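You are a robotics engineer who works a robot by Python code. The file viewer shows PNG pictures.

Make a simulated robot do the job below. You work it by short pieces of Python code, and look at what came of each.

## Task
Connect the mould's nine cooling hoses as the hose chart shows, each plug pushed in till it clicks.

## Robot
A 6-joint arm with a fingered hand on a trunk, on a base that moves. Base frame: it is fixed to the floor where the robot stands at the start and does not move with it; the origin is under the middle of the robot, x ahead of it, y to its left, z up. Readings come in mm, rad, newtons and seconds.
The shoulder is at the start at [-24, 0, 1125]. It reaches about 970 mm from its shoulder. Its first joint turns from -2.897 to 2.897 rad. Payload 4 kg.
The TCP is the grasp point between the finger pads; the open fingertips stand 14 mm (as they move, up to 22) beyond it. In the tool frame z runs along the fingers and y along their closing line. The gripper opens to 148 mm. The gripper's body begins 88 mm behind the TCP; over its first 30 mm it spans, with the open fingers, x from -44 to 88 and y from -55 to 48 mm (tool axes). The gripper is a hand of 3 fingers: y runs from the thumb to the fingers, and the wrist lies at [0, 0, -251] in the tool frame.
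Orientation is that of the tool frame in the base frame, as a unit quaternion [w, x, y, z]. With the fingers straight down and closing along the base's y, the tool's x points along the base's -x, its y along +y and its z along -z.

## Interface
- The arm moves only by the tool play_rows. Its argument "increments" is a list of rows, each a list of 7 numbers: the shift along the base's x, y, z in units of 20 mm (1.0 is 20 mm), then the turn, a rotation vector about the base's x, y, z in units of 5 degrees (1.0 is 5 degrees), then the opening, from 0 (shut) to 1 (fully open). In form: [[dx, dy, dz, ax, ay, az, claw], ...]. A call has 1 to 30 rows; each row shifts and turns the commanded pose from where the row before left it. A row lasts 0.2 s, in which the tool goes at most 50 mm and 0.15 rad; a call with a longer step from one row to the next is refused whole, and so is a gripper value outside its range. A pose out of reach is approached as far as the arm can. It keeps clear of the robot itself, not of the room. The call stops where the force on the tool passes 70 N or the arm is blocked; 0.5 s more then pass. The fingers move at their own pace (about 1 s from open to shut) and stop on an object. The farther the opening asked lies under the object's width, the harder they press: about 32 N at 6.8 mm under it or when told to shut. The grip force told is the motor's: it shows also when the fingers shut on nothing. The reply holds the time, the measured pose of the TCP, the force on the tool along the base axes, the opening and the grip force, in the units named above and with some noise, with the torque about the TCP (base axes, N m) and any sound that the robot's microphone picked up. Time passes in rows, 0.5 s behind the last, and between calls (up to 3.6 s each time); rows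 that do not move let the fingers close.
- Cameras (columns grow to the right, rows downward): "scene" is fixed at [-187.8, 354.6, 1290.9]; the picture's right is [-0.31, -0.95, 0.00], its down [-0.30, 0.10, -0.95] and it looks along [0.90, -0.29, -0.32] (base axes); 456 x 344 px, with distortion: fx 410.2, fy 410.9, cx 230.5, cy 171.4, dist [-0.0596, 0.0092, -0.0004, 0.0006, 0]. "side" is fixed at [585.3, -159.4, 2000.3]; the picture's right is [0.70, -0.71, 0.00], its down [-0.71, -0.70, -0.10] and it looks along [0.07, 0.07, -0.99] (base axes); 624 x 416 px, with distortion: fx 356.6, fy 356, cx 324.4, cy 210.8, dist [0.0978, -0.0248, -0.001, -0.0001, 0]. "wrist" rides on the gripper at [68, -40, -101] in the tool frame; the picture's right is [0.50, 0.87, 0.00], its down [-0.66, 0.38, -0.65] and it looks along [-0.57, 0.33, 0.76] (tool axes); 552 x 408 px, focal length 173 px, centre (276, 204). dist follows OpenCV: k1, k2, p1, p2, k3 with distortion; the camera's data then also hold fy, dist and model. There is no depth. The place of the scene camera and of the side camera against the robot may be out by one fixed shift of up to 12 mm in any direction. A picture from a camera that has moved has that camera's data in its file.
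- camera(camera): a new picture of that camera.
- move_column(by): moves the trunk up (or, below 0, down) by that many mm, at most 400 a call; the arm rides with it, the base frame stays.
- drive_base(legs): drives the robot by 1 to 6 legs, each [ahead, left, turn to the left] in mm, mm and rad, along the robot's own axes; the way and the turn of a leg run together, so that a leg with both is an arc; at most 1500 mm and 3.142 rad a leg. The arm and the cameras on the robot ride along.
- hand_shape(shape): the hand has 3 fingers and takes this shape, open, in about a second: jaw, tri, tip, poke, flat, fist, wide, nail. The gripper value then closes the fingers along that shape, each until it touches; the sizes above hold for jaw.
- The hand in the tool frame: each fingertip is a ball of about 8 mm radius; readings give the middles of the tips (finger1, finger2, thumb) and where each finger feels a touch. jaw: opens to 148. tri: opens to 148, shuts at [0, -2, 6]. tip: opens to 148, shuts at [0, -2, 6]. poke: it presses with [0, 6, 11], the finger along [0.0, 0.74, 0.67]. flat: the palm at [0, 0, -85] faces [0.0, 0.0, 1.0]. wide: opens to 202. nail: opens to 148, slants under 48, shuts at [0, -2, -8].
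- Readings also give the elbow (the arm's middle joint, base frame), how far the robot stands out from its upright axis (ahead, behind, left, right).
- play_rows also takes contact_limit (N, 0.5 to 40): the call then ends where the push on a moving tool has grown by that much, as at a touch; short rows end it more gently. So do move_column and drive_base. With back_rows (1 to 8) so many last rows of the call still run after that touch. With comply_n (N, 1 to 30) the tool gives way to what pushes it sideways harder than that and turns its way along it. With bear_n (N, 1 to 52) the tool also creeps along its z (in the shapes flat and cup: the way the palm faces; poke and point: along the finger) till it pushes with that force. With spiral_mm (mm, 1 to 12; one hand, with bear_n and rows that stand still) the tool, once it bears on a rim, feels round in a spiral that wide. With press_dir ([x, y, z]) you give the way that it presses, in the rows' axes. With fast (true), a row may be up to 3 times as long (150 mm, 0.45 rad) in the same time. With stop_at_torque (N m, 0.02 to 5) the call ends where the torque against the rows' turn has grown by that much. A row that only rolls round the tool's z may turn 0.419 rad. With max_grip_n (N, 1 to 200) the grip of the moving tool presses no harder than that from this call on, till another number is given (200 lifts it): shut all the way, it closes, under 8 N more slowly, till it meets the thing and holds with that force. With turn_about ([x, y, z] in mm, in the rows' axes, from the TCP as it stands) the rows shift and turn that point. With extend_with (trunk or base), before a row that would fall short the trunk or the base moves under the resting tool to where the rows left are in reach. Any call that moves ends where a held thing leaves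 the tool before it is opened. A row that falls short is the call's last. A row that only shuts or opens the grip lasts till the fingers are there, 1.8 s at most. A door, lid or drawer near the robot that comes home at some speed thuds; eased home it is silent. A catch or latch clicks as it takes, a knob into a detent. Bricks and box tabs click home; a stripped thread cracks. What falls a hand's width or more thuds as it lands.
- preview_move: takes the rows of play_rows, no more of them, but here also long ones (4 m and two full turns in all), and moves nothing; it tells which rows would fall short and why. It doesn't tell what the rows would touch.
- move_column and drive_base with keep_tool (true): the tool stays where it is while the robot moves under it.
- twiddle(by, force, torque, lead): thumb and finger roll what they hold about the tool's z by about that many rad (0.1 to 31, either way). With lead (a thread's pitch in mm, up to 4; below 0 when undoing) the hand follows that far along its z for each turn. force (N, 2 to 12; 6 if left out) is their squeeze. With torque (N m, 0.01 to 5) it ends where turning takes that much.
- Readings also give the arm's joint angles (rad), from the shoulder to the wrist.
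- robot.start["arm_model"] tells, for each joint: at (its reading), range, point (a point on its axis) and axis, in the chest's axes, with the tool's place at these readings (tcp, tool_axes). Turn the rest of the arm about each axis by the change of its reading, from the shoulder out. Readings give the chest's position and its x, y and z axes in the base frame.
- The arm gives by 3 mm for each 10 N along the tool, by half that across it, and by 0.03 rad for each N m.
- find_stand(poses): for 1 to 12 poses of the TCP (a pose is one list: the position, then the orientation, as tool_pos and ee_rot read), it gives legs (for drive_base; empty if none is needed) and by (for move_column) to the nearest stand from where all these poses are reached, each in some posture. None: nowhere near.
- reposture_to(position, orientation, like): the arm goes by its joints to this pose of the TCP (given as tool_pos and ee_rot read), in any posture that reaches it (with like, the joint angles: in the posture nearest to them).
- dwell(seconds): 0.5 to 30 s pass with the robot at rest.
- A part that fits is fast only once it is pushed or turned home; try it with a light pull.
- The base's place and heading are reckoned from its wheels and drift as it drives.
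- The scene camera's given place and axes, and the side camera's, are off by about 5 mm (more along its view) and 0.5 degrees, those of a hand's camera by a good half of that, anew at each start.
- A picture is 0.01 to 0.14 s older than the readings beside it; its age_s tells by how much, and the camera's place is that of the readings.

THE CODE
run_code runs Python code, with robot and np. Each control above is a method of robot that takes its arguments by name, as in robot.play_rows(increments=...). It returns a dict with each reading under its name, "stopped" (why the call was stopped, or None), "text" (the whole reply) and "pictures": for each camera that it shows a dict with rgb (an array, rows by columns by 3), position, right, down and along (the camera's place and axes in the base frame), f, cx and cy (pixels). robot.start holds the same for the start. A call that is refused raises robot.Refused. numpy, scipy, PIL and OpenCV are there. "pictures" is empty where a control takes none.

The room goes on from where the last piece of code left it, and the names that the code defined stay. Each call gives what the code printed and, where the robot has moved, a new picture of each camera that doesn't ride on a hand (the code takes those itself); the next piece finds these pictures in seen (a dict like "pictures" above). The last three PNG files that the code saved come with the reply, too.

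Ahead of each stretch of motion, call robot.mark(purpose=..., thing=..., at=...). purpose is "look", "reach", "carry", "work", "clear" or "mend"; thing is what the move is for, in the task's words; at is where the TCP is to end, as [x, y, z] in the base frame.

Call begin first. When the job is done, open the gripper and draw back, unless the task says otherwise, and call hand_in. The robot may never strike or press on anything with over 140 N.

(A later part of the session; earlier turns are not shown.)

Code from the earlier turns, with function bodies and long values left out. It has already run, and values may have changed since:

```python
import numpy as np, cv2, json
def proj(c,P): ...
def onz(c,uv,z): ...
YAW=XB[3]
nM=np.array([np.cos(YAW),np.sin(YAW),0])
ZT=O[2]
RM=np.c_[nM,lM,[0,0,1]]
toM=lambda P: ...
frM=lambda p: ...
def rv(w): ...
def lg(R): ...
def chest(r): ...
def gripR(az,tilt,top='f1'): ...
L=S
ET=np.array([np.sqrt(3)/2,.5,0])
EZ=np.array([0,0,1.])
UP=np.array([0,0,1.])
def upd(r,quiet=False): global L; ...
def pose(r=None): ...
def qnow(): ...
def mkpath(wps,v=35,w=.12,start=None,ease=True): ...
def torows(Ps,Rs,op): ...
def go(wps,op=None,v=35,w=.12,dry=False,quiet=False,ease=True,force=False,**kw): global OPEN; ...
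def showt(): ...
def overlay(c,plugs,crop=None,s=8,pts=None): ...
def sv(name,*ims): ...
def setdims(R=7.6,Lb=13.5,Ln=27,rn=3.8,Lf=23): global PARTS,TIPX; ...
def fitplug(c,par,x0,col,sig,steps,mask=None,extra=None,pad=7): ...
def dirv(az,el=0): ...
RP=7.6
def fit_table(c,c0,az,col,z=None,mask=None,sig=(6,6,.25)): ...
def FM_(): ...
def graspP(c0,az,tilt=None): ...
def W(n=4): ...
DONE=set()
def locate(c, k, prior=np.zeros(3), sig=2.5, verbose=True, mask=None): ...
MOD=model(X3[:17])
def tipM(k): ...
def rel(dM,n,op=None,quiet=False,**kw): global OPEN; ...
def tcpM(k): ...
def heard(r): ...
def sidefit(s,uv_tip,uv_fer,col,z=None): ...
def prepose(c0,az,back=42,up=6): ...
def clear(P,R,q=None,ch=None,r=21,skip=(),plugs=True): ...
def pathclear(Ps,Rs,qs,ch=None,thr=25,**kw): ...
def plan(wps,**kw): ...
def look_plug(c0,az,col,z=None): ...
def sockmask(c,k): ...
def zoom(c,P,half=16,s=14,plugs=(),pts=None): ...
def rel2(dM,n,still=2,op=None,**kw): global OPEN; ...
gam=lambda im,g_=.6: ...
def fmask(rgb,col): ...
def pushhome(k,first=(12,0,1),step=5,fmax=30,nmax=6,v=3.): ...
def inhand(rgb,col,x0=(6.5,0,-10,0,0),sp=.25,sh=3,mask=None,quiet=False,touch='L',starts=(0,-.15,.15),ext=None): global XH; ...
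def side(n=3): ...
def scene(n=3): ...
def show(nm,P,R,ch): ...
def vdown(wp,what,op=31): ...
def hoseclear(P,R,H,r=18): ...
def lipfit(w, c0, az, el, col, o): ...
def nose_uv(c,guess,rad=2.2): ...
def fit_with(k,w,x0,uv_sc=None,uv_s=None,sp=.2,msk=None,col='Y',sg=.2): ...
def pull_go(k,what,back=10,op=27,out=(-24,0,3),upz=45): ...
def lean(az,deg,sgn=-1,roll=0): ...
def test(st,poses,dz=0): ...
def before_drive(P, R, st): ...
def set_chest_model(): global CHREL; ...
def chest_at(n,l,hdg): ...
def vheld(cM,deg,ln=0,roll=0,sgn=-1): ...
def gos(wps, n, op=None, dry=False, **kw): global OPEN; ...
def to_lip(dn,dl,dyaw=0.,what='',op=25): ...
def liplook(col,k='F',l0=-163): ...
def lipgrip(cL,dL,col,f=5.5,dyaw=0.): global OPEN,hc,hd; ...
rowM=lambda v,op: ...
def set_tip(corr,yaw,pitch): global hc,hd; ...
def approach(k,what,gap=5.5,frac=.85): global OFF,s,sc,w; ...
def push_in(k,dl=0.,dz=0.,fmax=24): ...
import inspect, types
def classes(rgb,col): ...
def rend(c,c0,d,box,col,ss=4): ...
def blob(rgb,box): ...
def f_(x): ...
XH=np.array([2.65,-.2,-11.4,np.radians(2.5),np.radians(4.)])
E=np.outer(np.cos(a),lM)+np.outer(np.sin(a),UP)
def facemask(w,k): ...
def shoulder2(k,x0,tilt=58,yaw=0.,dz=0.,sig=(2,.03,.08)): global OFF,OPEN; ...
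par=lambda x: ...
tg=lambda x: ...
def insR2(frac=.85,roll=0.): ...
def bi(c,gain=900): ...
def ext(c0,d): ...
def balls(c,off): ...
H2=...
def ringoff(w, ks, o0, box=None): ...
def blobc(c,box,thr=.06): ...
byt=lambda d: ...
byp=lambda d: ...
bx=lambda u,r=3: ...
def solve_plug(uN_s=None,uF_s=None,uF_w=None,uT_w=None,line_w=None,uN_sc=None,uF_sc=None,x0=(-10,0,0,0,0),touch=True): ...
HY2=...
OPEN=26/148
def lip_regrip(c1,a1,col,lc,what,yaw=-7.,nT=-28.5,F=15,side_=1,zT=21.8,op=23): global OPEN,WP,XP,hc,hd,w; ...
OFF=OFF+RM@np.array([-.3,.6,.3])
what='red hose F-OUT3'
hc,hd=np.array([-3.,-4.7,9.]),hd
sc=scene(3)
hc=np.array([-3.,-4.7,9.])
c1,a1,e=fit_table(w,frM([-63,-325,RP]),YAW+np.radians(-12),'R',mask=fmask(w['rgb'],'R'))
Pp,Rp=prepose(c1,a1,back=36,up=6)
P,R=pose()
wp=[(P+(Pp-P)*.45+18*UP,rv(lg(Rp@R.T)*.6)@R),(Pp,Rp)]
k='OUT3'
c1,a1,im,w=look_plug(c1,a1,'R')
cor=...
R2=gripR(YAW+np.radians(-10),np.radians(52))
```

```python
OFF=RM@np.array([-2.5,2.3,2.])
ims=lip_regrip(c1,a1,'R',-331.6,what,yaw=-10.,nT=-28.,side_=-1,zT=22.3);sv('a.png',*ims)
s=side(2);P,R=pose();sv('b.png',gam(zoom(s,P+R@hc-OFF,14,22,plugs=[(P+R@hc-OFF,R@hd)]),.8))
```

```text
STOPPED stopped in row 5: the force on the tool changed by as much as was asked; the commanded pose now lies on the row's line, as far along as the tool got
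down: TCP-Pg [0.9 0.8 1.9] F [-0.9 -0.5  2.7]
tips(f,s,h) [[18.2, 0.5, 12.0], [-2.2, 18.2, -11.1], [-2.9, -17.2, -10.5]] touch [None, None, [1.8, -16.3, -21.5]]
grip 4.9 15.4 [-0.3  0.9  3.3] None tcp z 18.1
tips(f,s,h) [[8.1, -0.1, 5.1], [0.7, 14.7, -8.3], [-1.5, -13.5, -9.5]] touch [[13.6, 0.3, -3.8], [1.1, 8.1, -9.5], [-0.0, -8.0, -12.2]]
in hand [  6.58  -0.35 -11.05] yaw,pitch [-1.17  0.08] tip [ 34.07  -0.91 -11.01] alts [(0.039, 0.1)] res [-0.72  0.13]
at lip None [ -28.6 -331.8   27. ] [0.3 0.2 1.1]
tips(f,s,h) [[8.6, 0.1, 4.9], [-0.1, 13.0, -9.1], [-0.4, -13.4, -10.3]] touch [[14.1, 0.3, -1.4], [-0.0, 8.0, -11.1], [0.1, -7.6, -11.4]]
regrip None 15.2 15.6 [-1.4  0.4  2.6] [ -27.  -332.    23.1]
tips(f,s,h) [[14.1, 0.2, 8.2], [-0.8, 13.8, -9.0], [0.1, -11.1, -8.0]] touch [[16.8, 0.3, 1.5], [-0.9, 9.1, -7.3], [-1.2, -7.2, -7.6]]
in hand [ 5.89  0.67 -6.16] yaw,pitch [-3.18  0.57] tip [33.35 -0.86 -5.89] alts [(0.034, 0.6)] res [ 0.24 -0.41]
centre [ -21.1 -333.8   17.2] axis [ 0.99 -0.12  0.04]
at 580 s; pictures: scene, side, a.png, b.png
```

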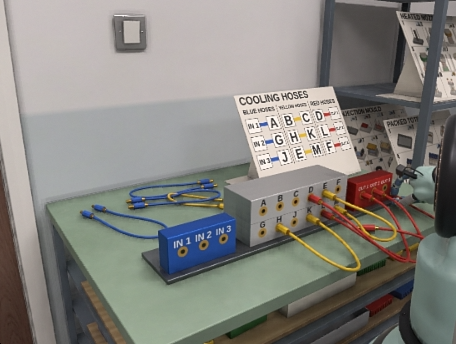

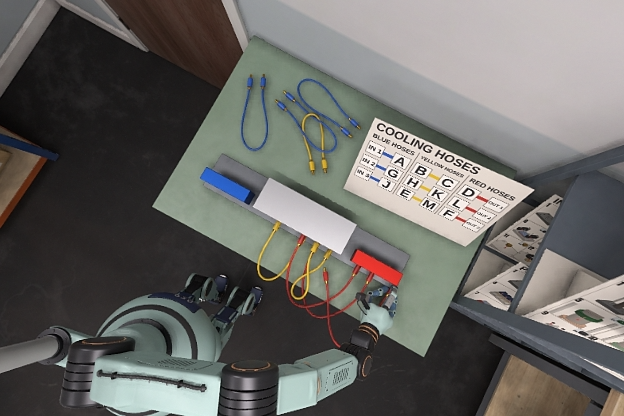

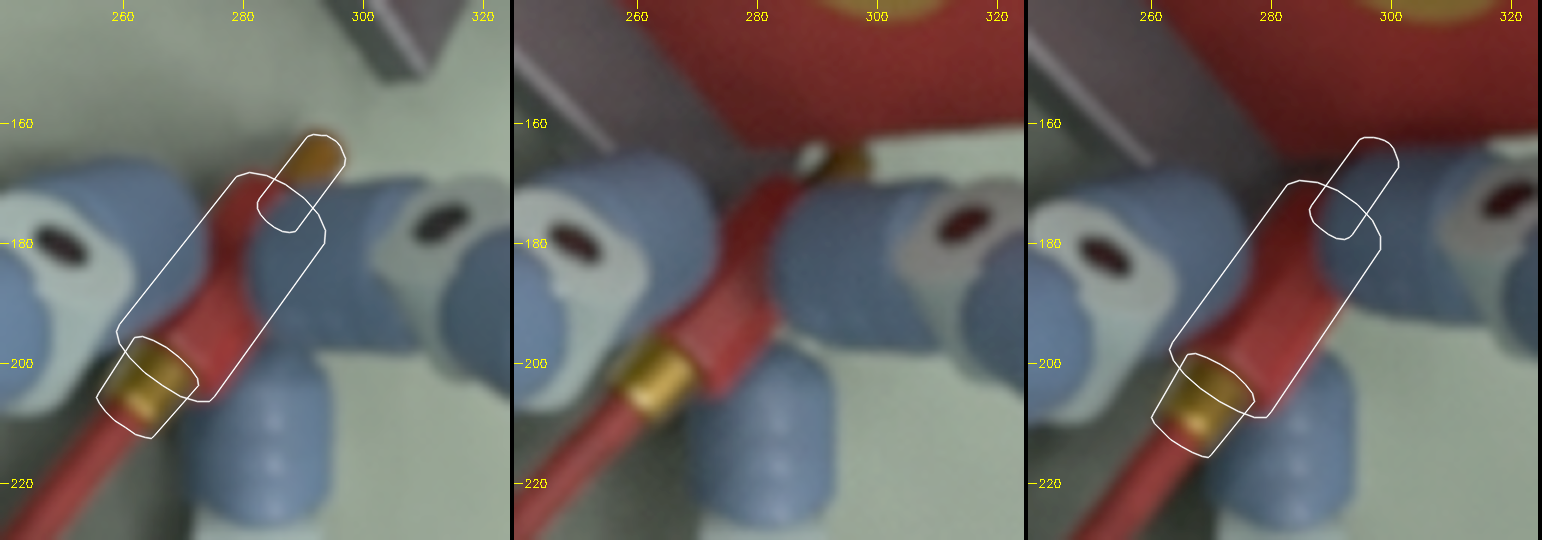

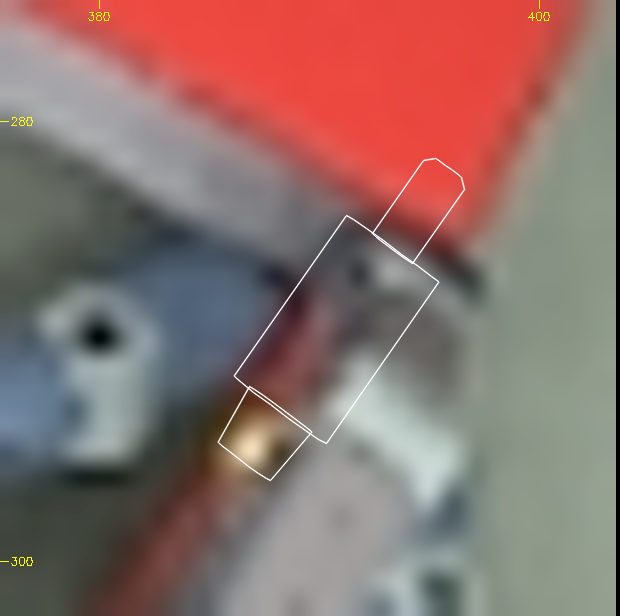

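```python
def to_socket(k,col,what,roll=0.,via=None,gap=10,dyaw=0.,tmin=52):
    global hc,hd,w,sc,s,P,R
    w=W(1);hc,hd,im=inhand(w['rgb'],col,x0=XH,sp=.1,starts=(0,),mask=facemask(w,'OUT1' if toM(pose()[0])[1]<0 else 'IN1'),touch=None);P,R=pose()
    if abs(XH[1])>3.5 or abs(XH[3])>.17:sv('a.png',im);print('CHECK');return False
    tilt=np.clip(50-np.degrees(XH[4])+4,tmin,63)
    Ri=rv(nM*np.radians(roll))@gripR(YAW+XH[3]+np.radians(dyaw),np.radians(tilt))
    Pi=MOD[k]+OFF-(gap-1.5)*nM+1.5*UP-Ri@(hc+TIPX*hd)
    robot.mark(purpose='carry',thing=what+', plug to '+k,at=list(map(float,Pi)))
    d=(Pi-P)@RM
    via=via or [[-6,0,7],[d[0]+1,.12*d[1],min(.5*d[2],20)]]
    wp=[(P+RM@np.array(v,float),rv(lg(Ri@R.T)*f_)@R) for v,f_ in zip(via,np.linspace(0,.8,len(via)+1)[:-1]+0)]+[(Pi,Ri)]
    print('move',d.round(1),'tilt %.0f'%tilt);Ps,Rs,qs=go(wp,v=13,w=.1,dry=True);pathclear(Ps,Rs,qs,r=14,thr=12)
    r=go(wp,v=13,w=.1,quiet=True);print(r['stopped'],FM_(),r['grip_width'],r['gripper_force']);showt()
    w=W(2);sc=scene(4);s=side(3);P,R=pose();print(ringoff(w,[k],OFF),tipM(k),(R@hd)@RM)
    pl=[(P+R@hc-OFF,R@hd)];u=proj(s,[P+R@(hc+20.8*hd)-OFF])[0];print('top nose',u.round(1),blobc(s,bx(u),.1).round(2),'scene model',proj(sc,[P+R@(hc+20.8*hd)-OFF])[0].round(1),'wrist model',proj(w,[P+R@(hc-17*hd),P+R@(hc+TIPX*hd)]).round(1).tolist())
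    sv('a.png',im,gam(overlay(w,[(P+R@hc,R@hd)],(250,140,330,222),8,proj(w,MOD[k]+OFF+11.4*E)),.55))
    sv('b.png',gam(zoom(sc,MOD[k]-24*nM,12,26,plugs=pl),.6),zoom(bi(sc,1500),MOD[k]-24*nM,12,26),gam(zoom(s,MOD[k]-30*nM,12,26,plugs=pl),.7))
    return True
to_socket(k,'R',what,roll=4,via=[[-7,-1,6],[-19,2,17]])
```

```text
in hand [ 8.41  3.54 -9.71] yaw,pitch [-7.16  6.  ] tip [35.55  0.13 -6.84] alts [(0.035, 6.0)] res []
CHECK
at 580 s; pictures: a.png
```

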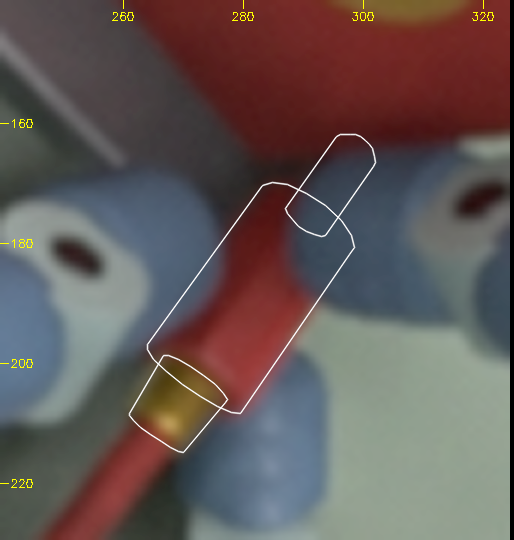

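```python
src=inspect.getsource(to_socket).replace(",touch=None)",")");exec(src,globals())
XH=np.array([5.89,.67,-6.16,np.radians(-3.2),.01])
to_socket(k,'R',what,roll=4,via=[[-7,-1,6],[-19,2,17]])
```

```text
in hand [ 6.17  0.93 -6.55] yaw,pitch [-3.72  1.05] tip [33.61 -0.85 -6.05] alts [(0.035, 1.0)] res [ 1.23 -0.92]
move [-17.6  33.6  32.1] tilt 53
rows 7 ikerr 0.0002 margin 0.96 maxstep 0.07 minJ6 0.75 qend [ 1.32  0.97  1.61  1.56  0.87 -1.3 ]
clear {'red': (3.1, 'sph3', 'row0'), 'plate': (2.6, 'sph20', 'row0'), 'table': (6.0, 'sph21', 'row0'), 'plugOUT2': (9.0, 'sph22', 'row7')}
None [ 0.62 -0.71 -1.  ] 15.6 15.4
tips(f,s,h) [[14.4, 0.2, 6.5], [-0.1, 13.2, -9.0], [0.1, -11.1, -8.0]] touch [[16.7, 0.3, 1.0], [-1.2, 8.1, -9.2], [-0.7, -6.5, -7.4]]
[('OUT3', 27, array([1.31, 0.47]), 0.67)] [-9.17  0.63 -0.57] [ 1.   -0.01  0.07]
top nose [382.8 284. ] [384. 285.] scene model [389.  189.6] wrist model [[269.2, 206.2], [298.5, 164.2]]
at 582 s; pictures: scene, side, a.png, b.png
```

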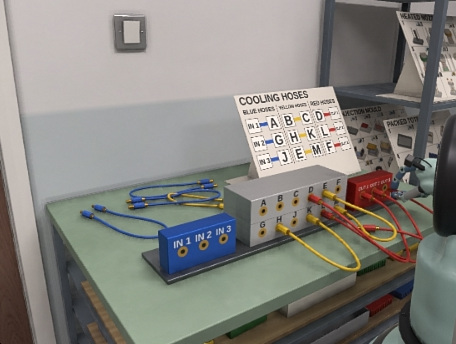

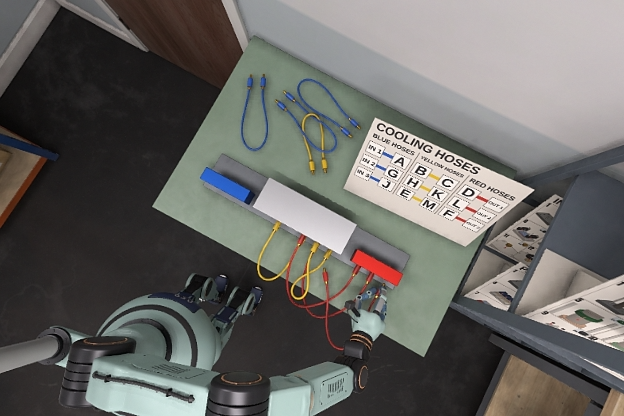

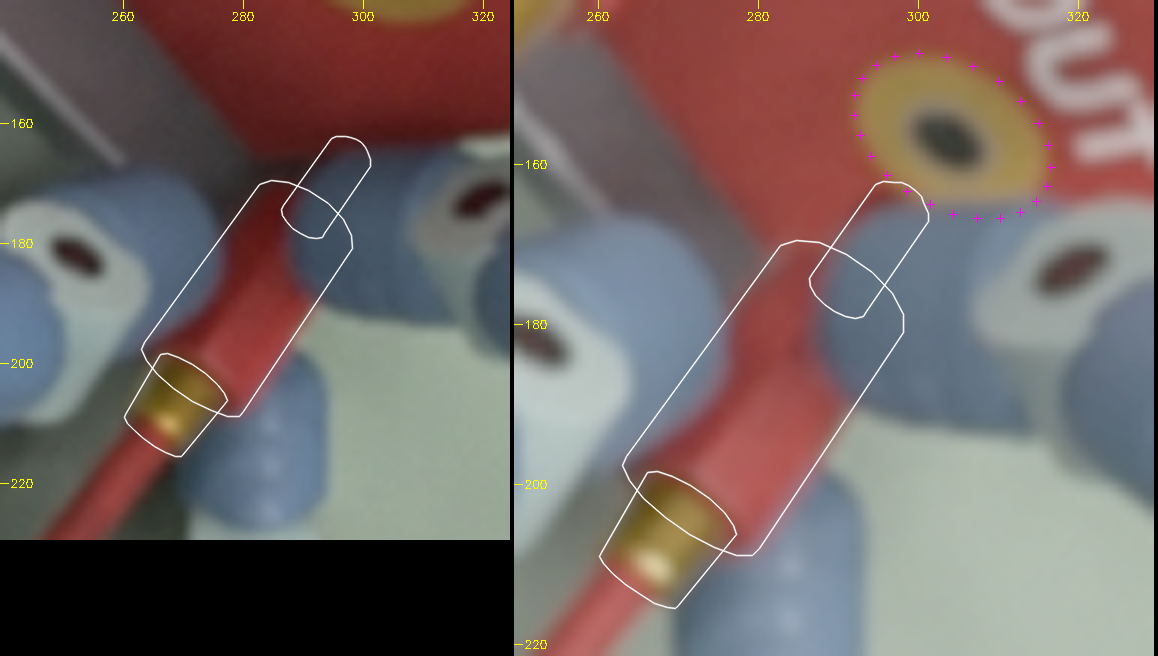

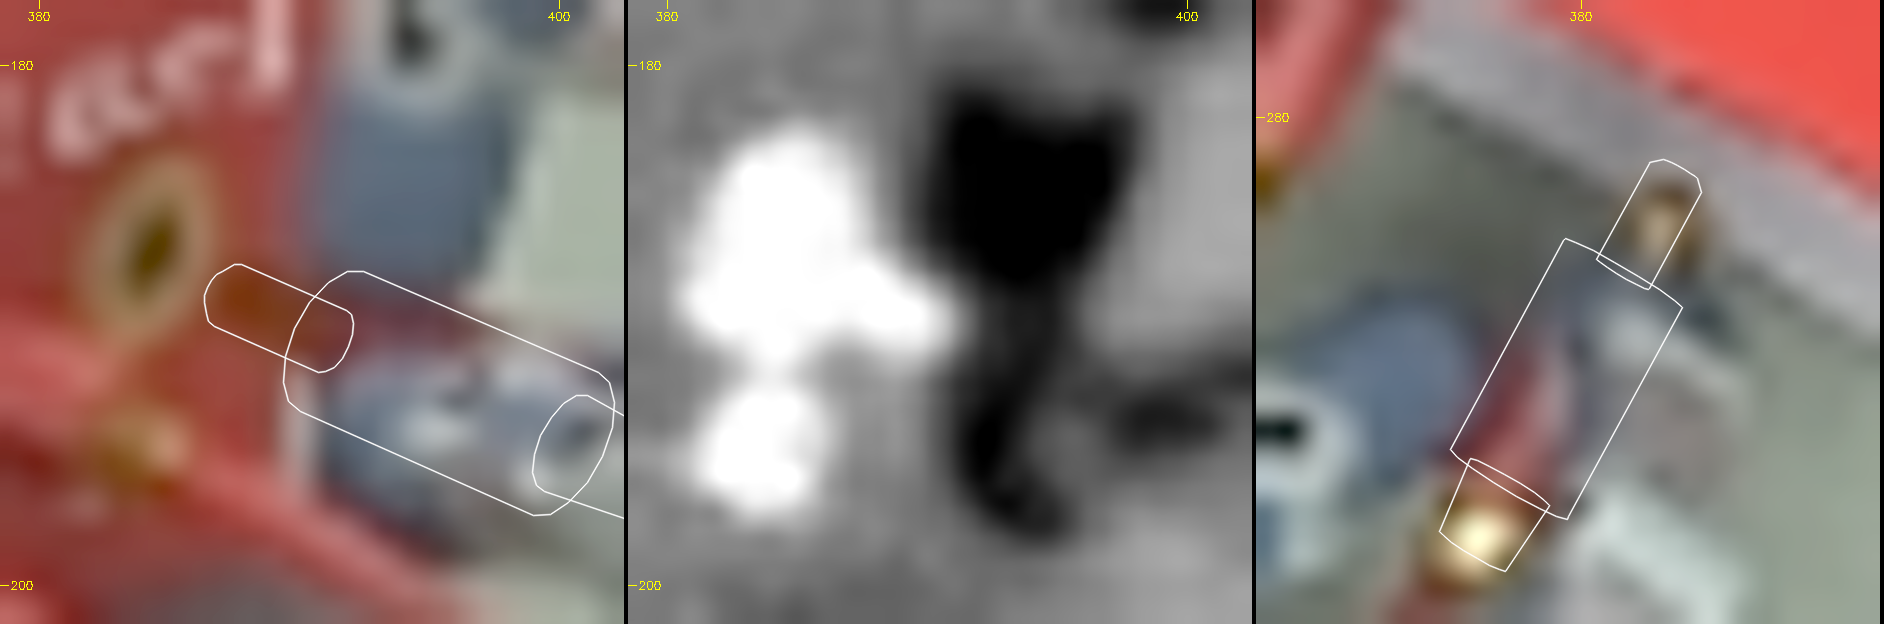

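```python
def drive_home(k,what,lift=.3,fmax=24):
    global w,sc,s
    P,R=pose();t=tipM(k);ax=(R@hd)@RM
    robot.mark(purpose='work',thing=what+', plug into '+k,at=list(map(float,P+RM@np.array([13.7-t[0],-t[1],-t[2]]))))
    c=np.array([0,-t[1],-t[2]+lift]);M_=lambda v:P+RM@np.array(v,float)
    # level the plug about its nose on the way in
    a_=np.cross(R@hd,nM);Q=rv(a_*.8);R1=Q@R;tip=hc+TIPX*hd;S_=MOD[k]+OFF+lift*UP
    at=lambda d,R_:(S_+d*nM-R_@tip,R_)
    wp=[at(min(-4,t[0]+3),rv(a_*.5)@R),at(1.5,R1),at(12,R1)]
    r=go(wp,v=3,w=.05,ease=False,contact_limit=7,quiet=True);F=FM_();print('in',tipM(k).round(1),F.round(1),heard(r),r['gripper_force']);snap=bool(heard(r))
    if not snap and tipM(k)[0]<2.8:print('RIM')
    else:
        for i in range(6):
            if snap or F[0]<-fmax or tipM(k)[0]>19:break
            st=float(np.clip(13.5-tipM(k)[0],3.5,8))
            r=rel([st,np.clip(.35*F[1],-1.2,1.2),np.clip(.3*F[2],-1,1)],2 if st>4.5 else 1,quiet=True);F=FM_();print(i,tipM(k).round(1),F.round(1),heard(r),r['gripper_force']);snap=bool(heard(r))
    showt();w=W(2);sc=scene(3);s=side(2);P,R=pose();pl=[(P+R@hc-OFF,R@hd)]
    sv('b.png',gam(overlay(w,[],(255,145,325,220),8,proj(w,MOD[k]+OFF+11*E)),.6),gam(zoom(sc,MOD[k]-18*nM,12,24),.6),gam(zoom(s,MOD[k]-18*nM,12,24,plugs=pl),.7))
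    return snap
OFF=OFF+RM@np.array([-.3,1.2,.3])
hc,hd=solve_plug(uN_s=np.array([383.3,284.4]),uF_s=np.array([376.1,296.2]),uF_w=np.array([269.0,206.4]),uT_w=np.array([298.8,166.2]),uN_sc=np.array([388.9,189.7]),x0=(-10,0,0,0,.05))
if np.abs(tipM(k)[1:]).max()<4:snap=drive_home(k,what)
```

```text
tip [-9.6 -1.7 -1.3] yaw,pitch [-2.9  2.5] res [-0.1  0.   1.5 -1.8 -0.3  0.  -0.6 -0.4  2.   0.  -0.4  0.4  0.1] sd [0.4 0.6 0.6]
in hand [ 5.5  0.9 -6.1] [ 1.   -0.02 -0.01]
in [11.5 -0.4  3.1] [-2.8 -1.4  1.2] [] 14.8
0 [13.6 -1.   2.5] [-8.2 -1.2  1.6] [] 14.5
1 [15.5 -2.   4.4] [-9.8 -1.8  1.5] [] 14.8
2 [16.5 -3.1  3.2] [-14.4  -0.3   1.7] [] 15.0
3 [18.9 -1.7  6. ] [-15.   -0.9   1.8] [] 14.7
4 [22.8 -2.3  7.4] [-13.8   0.    4.1] [] 15.0
tips(f,s,h) [[0.2, 0.0, -0.5], [-0.1, 11.2, -4.4], [-1.2, -9.5, -5.9]] touch [[1.6, 2.4, -4.4], None, [-0.5, -5.3, -6.6]]
at 587 s; pictures: scene, side, b.png
```

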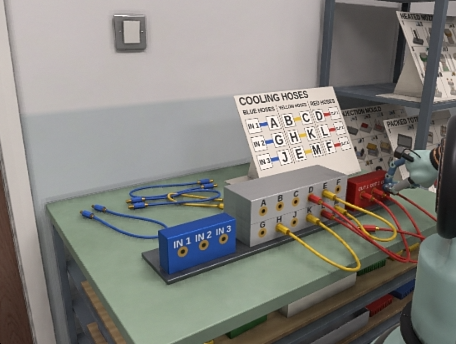

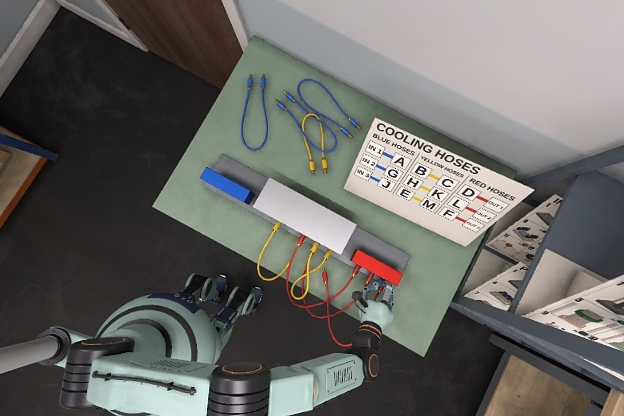

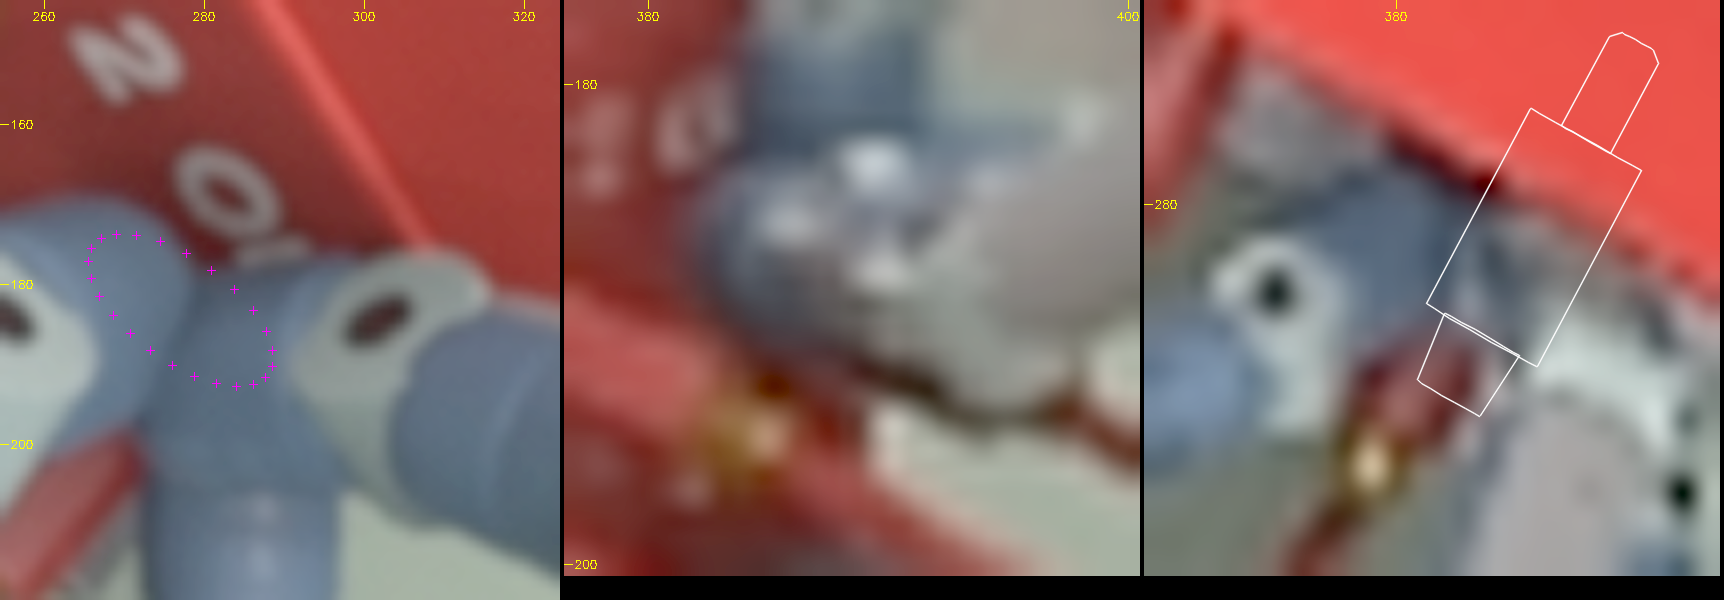

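```python
def shoulder3(k,depth,col,tilt=58,yaw=0.,roll=0.,dz=0.,op=23):
    global OPEN,OFF
    F=FM_();P,R0=pose();R=rv(nM*np.radians(roll))@gripR(YAW+np.radians(yaw),np.radians(tilt));tp=R@(-6*ET+5.5*EZ)
    par=lambda x:(MOD[k]+OFF+dirv(YAW+x[1],x[2])*(x[0]-TIPX),dirv(YAW+x[1],x[2]))
    tg=lambda x:par(x)[0]-par(x)[1]*(13.7+8.0)+UP*(-1.0+dz)-tp
    x0=np.array([depth,0,.02]);tgt=tg(x0)
    robot.mark(purpose='work',thing='push plug home in '+k,at=list(map(float,tgt+12*nM)))
    P1=P+nM*min(-1,F[0]*.45);h=(P1-tgt)@RM
    mid=tgt+RM@np.array([min(h[0],8),.3*h[1],max(h[2],5)])
    Ps,Rs=mkpath([(mid,rv(lg(R@R0.T)*.7)@R0),(tgt,R)],v=7,w=.09,start=(P1,R0),ease=False)
    OPEN=op/148;rows=[list(map(float,np.r_[(P1-P)/20,0,0,0,OPEN])),[0,0,0,0,0,0,OPEN]]+torows(Ps,Rs,OPEN)
    r=upd(robot.play_rows(increments=rows),True);showt()
    w=W(3);ro=ringoff(w,[k],OFF);print(ro)
    if ro and ro[0][1]>=12 and np.abs(ro[0][2]).max()<3.5:OFF=OFF+RM@np.r_[0,ro[0][2]*[.9,.6]]
    x,e=fitplug(w,par,x0,col,[3,.025,.035],[.3,.015,.015],fmask(w['rgb'],col)*sockmask(w,k)*facemask(w,k))
    im=gam(overlay(w,[par(x)],(245,135,330,225),7),.6);err=(tg(x)-pose()[0])@RM
    print('stuck depth %.1f yaw %.1f pitch %.1f e %.3f'%(x[0],np.degrees(x[1]),np.degrees(x[2]),e),'shoulder err',err.round(1),FM_().round(1))
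    if x[0]<2.5 or np.abs(err).max()>7 or e>.3:print('CHECK');return im,False
    r=rel2(err,1,4,op=0,max_grip_n=8.5);print('closed',FM_().round(1),r['gripper_force'],r['grip_width']);showt()
    return im,r['grip_width']<11.5
im,ok=shoulder3(k,11,'R',roll=4);print(ok);sv('a.png',im)
if ok:snap=pushhome(k,(11,0,2.));print(snap)
```

```text
tips(f,s,h) [[22.6, -0.1, 14.4], [-1.8, 16.9, -10.8], [-0.6, -17.6, -10.8]] touch []
[('OUT3', 18, array([-0.01, -1.17]), 0.23)]
stuck depth 8.2 yaw 1.7 pitch 8.7 e 0.096 shoulder err [-7.8 -1.3 -1.2] [-0.2  0.1 -1.1]
CHECK
False
at 589 s; pictures: scene, side, a.png
```

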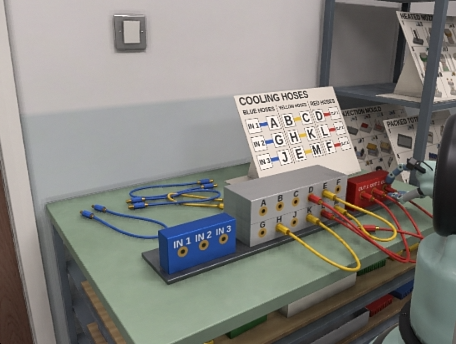

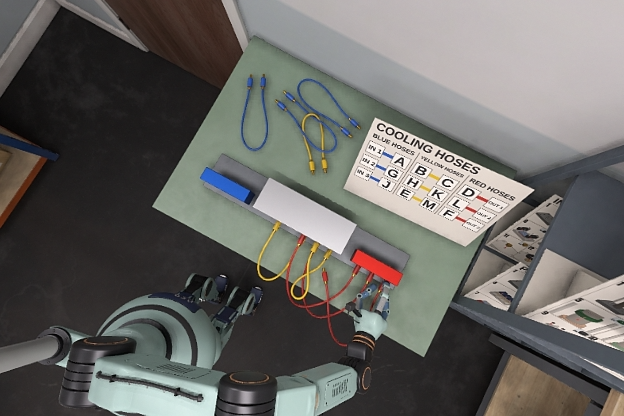

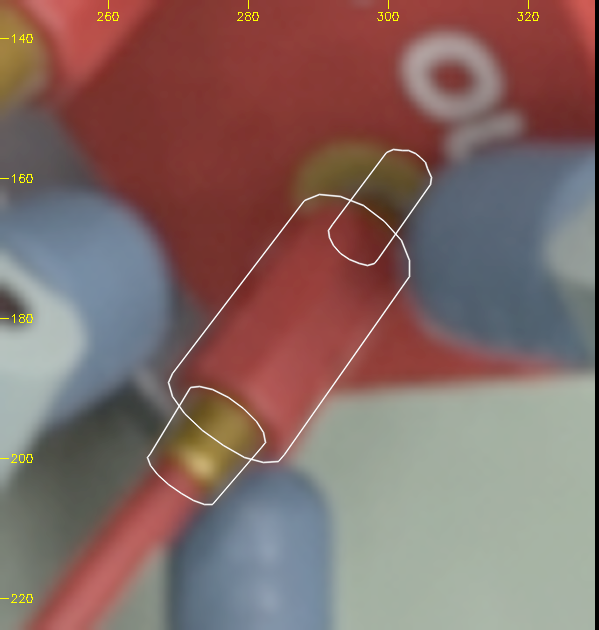

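```python
r=rel2([-7.5,-1.0,-.6],2,1);r=rel2([0,0,.01],1,3,op=0,max_grip_n=8.5);print('closed',tcpM(k).round(1),FM_().round(1),r['gripper_force'],r['grip_width']);showt()
w=W(2);sv('a.png',gam(overlay(w,[],(245,135,330,225),7),.6))
if r['grip_width']<11.5:snap=pushhome(k,(12,0,4.));print(snap)
```

```text
closed [-42.5  -2.5   4.5] [-0.2  0.1  1.5] 7.9 9.6
tips(f,s,h) [[14.1, 0.7, 8.6], [1.0, 9.6, -7.9], [0.7, -9.5, -8.3]] touch [[19.3, 2.2, 1.0], [2.6, 5.3, -7.1], [2.4, -4.2, -5.9]]
0 tcp [-32.1  -1.    5.7] F [-11.8  -0.5  -0.2] grip 4.6 11.0 ['heard: snap'] 
True
at 593 s; pictures: scene, side, a.png
```

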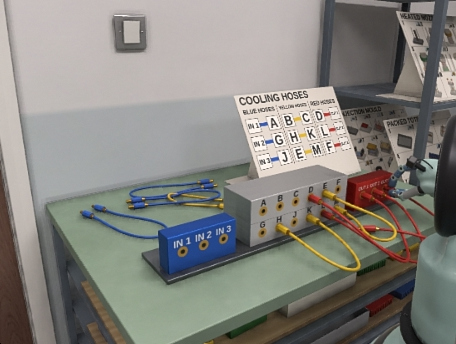

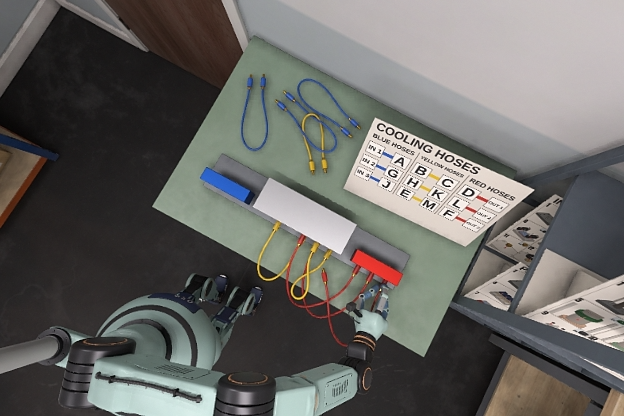

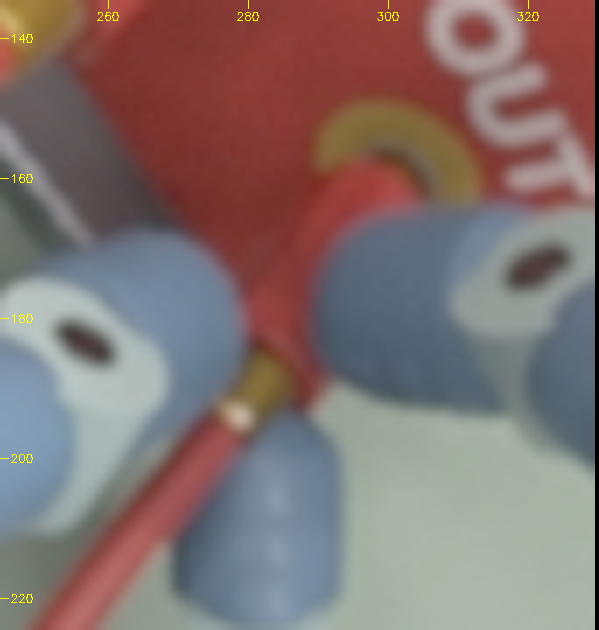

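```python
DONE.add('OUT3')
im=pull_go('OUT3',what,10,op=25,upz=45)
s=side(5);c0,az=sidefit(s,(325.5,267),(326.8,281.5),'R')
sv('a.png',im,gam(zoom(s,c0,30,9,plugs=[(c0,dirv(az))]),.8))
H1=np.array([[-45,-211,46],[-60,-209,43],[-80,-205,35],[-100,-198,26],[-120,-189,16],[-140,-176,8]],float)
c0=c0+OFF*[1,1,0];ch=chest(L)
for nm,(P_,R_) in dict(pre=prepose(c0,az,36,6),g=graspP(c0,az)).items(): show(nm,P_,R_,ch);print({a_:(round(float(b_[0]),1),b_[1]) for a_,b_ in clear(P_,R_,r=22).items() if b_[0]<20},[hoseclear(P_,R_,H_,22)[:2] for H_ in(H1,H2,HY2)])
for yw,lc in((0,-163),(5,-161),(10,-160),(10,-156)):
    R2=gripR(YAW+np.radians(yw),np.radians(52));P2=frM([-21,lc,22])-7*dirv(YAW+np.radians(yw));print(yw,lc,{a_:(round(float(b_[0]),1),b_[1]) for a_,b_ in clear(P2-OFF*[1,1,0],R2,r=20).items() if b_[0]<20},hoseclear(P2,R2,H1,20)[:2])
```

```text
pull [-36.5  -0.2   6.7] [ 5.4 -1.5  0.3] []
side fit M [ -83.1  -137.08    7.6 ] dir 39.7 err 0.10
pre d 531 [([1.33, 0.93, 1.71, 1.03, 1.14, -1.6], np.float64(0.86)), ([1.33, 0.93, 1.71, -2.11, -1.14, 1.55], np.float64(0.75))]
{} [(np.float64(0.9), 13), (np.float64(25.1), 16), (np.float64(22.6), 24)]
g d 530 [([1.28, 0.98, 1.71, 1.1, 1.09, -1.64], np.float64(0.86)), ([1.28, 0.98, 1.71, -2.05, -1.09, 1.51], np.float64(0.82))]
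{'table': (-1.8, 11)} [(np.float64(-11.3), 16), (np.float64(25.3), 17), (np.float64(12.5), 0)]
0 -163 {'mould': (13.4, 3), 'red': (6.3, 3), 'plate': (3.0, 20), 'table': (2.5, 11), 'plugM': (10.9, 24), 'plugOUT1': (17.4, 14)} (np.float64(-8.1), 17)
5 -161 {'mould': (10.9, 3), 'red': (8.8, 3), 'plate': (1.5, 10), 'table': (2.5, 11), 'plugM': (13.4, 24), 'plugOUT1': (15.7, 15)} (np.float64(-11.4), 17)
10 -160 {'mould': (9.4, 3), 'red': (10.5, 3), 'plate': (0.0, 10), 'table': (2.5, 11), 'plugM': (15.7, 23), 'plugOUT1': (13.1, 15)} (np.float64(-9.0), 17)
10 -156 {'mould': (6.0, 3), 'red': (13.7, 10), 'plate': (0.0, 10), 'table': (2.5, 11), 'plugM': (13.0, 23), 'plugOUT1': (13.5, 15)} (np.float64(-10.8), 17)
at 598 s; pictures: scene, side, a.png
```

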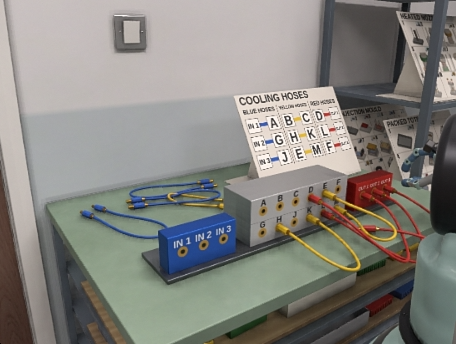

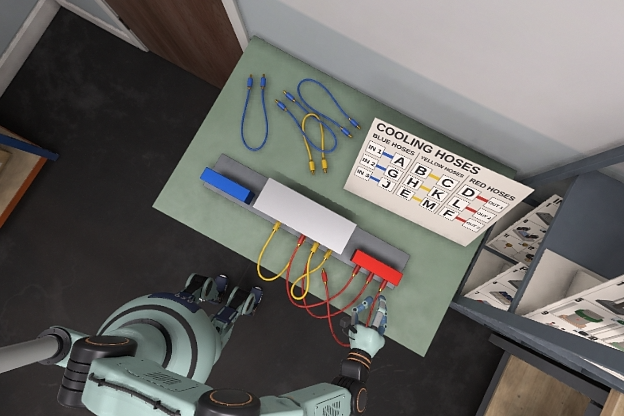

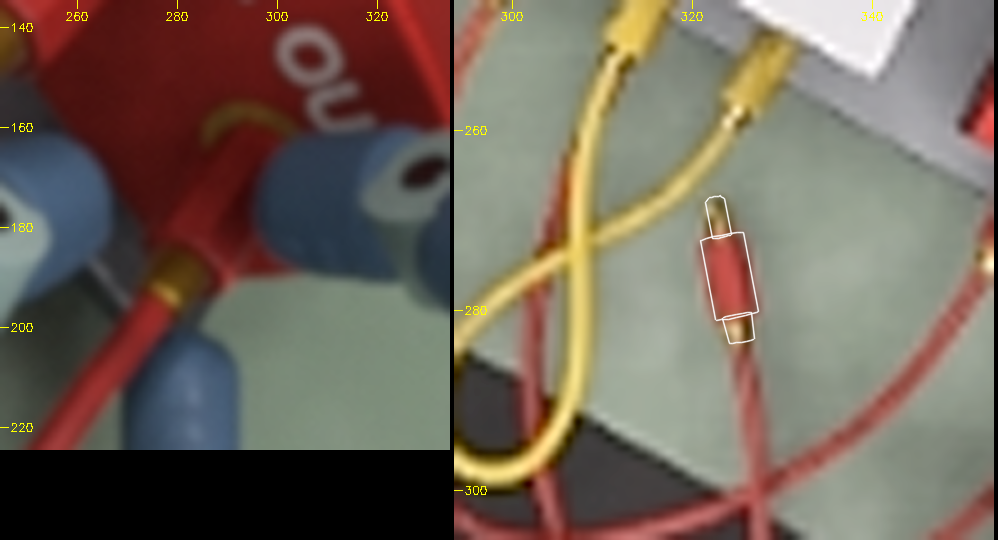

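```python
k='F';Pp,Rp=prepose(c0,az,36,6);P,R=pose()
robot.mark(purpose='reach',thing=what+', plug for F',at=list(map(float,graspP(c0,az)[0])))
wp=[(frM([-98,-215,98]),rv(lg(Rp@R.T)*.65)@R),(Pp+18*UP,Rp),(Pp,Rp)];plan(wp,r=22,v=28,w=.12)
r=go(wp,op=26/148,v=28,w=.12,quiet=True,max_grip_n=200);print(FM_())
c1,a1,im,w=look_plug(c0,az,'R');o=locate(w,k,OFF)
cor=[frM([n,l,z])+OFF for n,l,z in((1.5,-145,7.5),(1.5,-145,60),(1.5,-181,7.5),(-14.5,-145,7.5),(-14.5,-165,7.5))]
sv('a.png',gam(im,.75),gam(overlay(w,[],(240,80,400,240),5,proj(w,cor)),.65))
```

```text
rows 9 ikerr 0.0000 margin 0.83 maxstep 0.09 minJ6 1.00 qend [ 1.33  0.93  1.71  1.03  1.14 -1.6 ]
clear {}
[-0.05 -0.51  0.2 ]
wrist fit M [ -85.3  -135.36    7.6 ] dir 41.7 moved [ 0.6 -1.8  0. ] err 0.039 dP [ 0.28 -1.95  1.01]
rings [('F', [2.3, 1.5], np.float64(10.03), 48), ('J', [1.8, 1.5], np.float64(10.1), 22)] off M [-2.16  2.35  1.32] res 0.3 dP [ 0.28 -1.95  1.01]
at 600 s; pictures: scene, side, a.png
```

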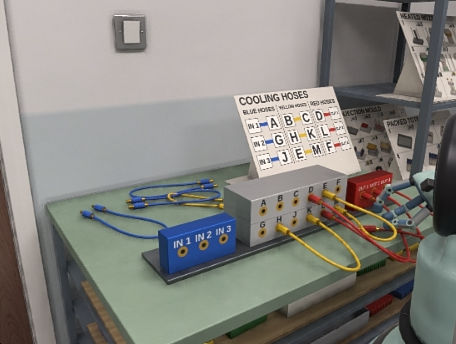

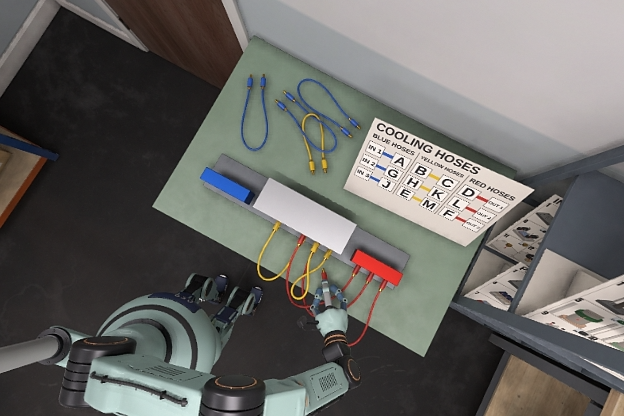

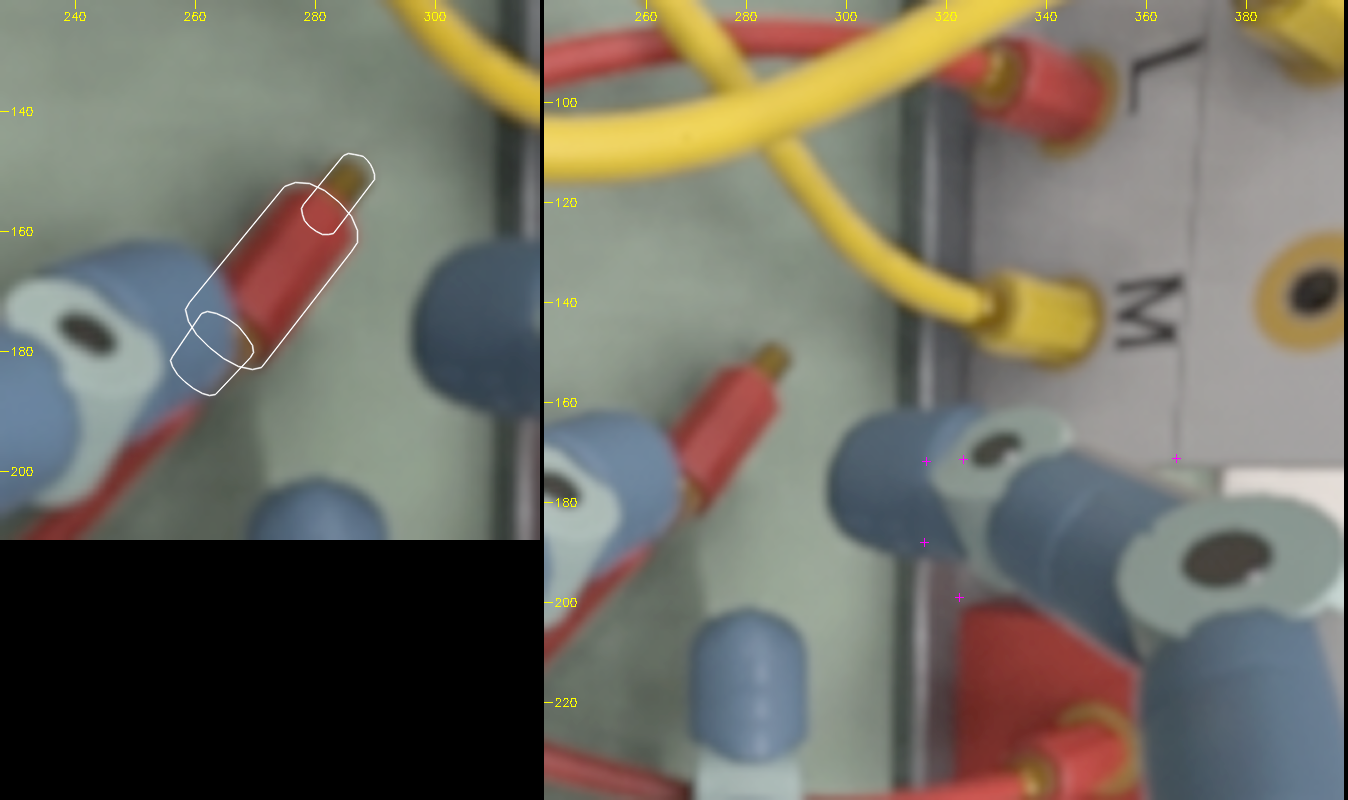

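```python
OFF=o.copy()
ims=lip_regrip(c1,a1+np.radians(1),'R',-151.8,what,yaw=8.,nT=-29.,side_=-1,zT=19.);sv('a.png',*ims)
s=side(2);P,R=pose();sv('b.png',gam(zoom(s,P+R@hc-OFF,14,22,plugs=[(P+R@hc-OFF,R@hd)]),.8))
```

```text
STOPPED stopped in row 5: the force on the tool changed by as much as was asked; the commanded pose now lies on the row's line, as far along as the tool got
down: TCP-Pg [1.5 0.9 2.5] F [-0.7 -1.   2.2]
tips(f,s,h) [[17.2, 0.5, 13.2], [-1.7, 18.2, -11.5], [-1.3, -18.1, -11.8]] touch []
grip 4.8 14.9 [-0.6 -0.5  3.8] None tcp z 17.2
tips(f,s,h) [[10.0, 0.2, 5.7], [-0.2, 15.0, -8.3], [0.4, -12.4, -9.6]] touch [[12.2, 0.6, -2.1], [0.4, 9.8, -8.7], [0.3, -6.9, -10.5]]
in hand [ 14.09   1.1  -11.16] yaw,pitch [-0.04 -0.8 ] tip [ 41.59   1.08 -11.54] alts [(0.044, -0.8)] res [-0.92 -2.85]
at lip None [ -31.3 -152.2   30.6] [-3.  -0.   3.7]
tips(f,s,h) [[5.4, 0.7, 2.7], [0.0, 10.9, -6.2], [-0.5, -8.8, -7.0]] touch [None, [4.1, 8.1, -13.6], [1.1, -4.2, -11.2]]
regrip None 14.6 13.1 [-0.5  0.2  0.2] [ -28.9 -151.7   21.4]
tips(f,s,h) [[14.1, -0.0, 7.0], [-0.4, 11.6, -8.7], [0.2, -10.9, -8.5]] touch [[12.4, 0.4, 2.1], [-0.5, 8.1, -6.2], [1.2, -8.0, -7.5]]
in hand [-2.41  1.04 -4.23] yaw,pitch [-10.66  -4.62] tip [24.53 -4.03 -6.45] alts [(0.036, -4.6)] res [ 1.36 -0.27]
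centre [ -31.  -153.1   17.1] axis [ 0.95  0.31 -0.05]
at 609 s; pictures: scene, side, a.png, b.png
```

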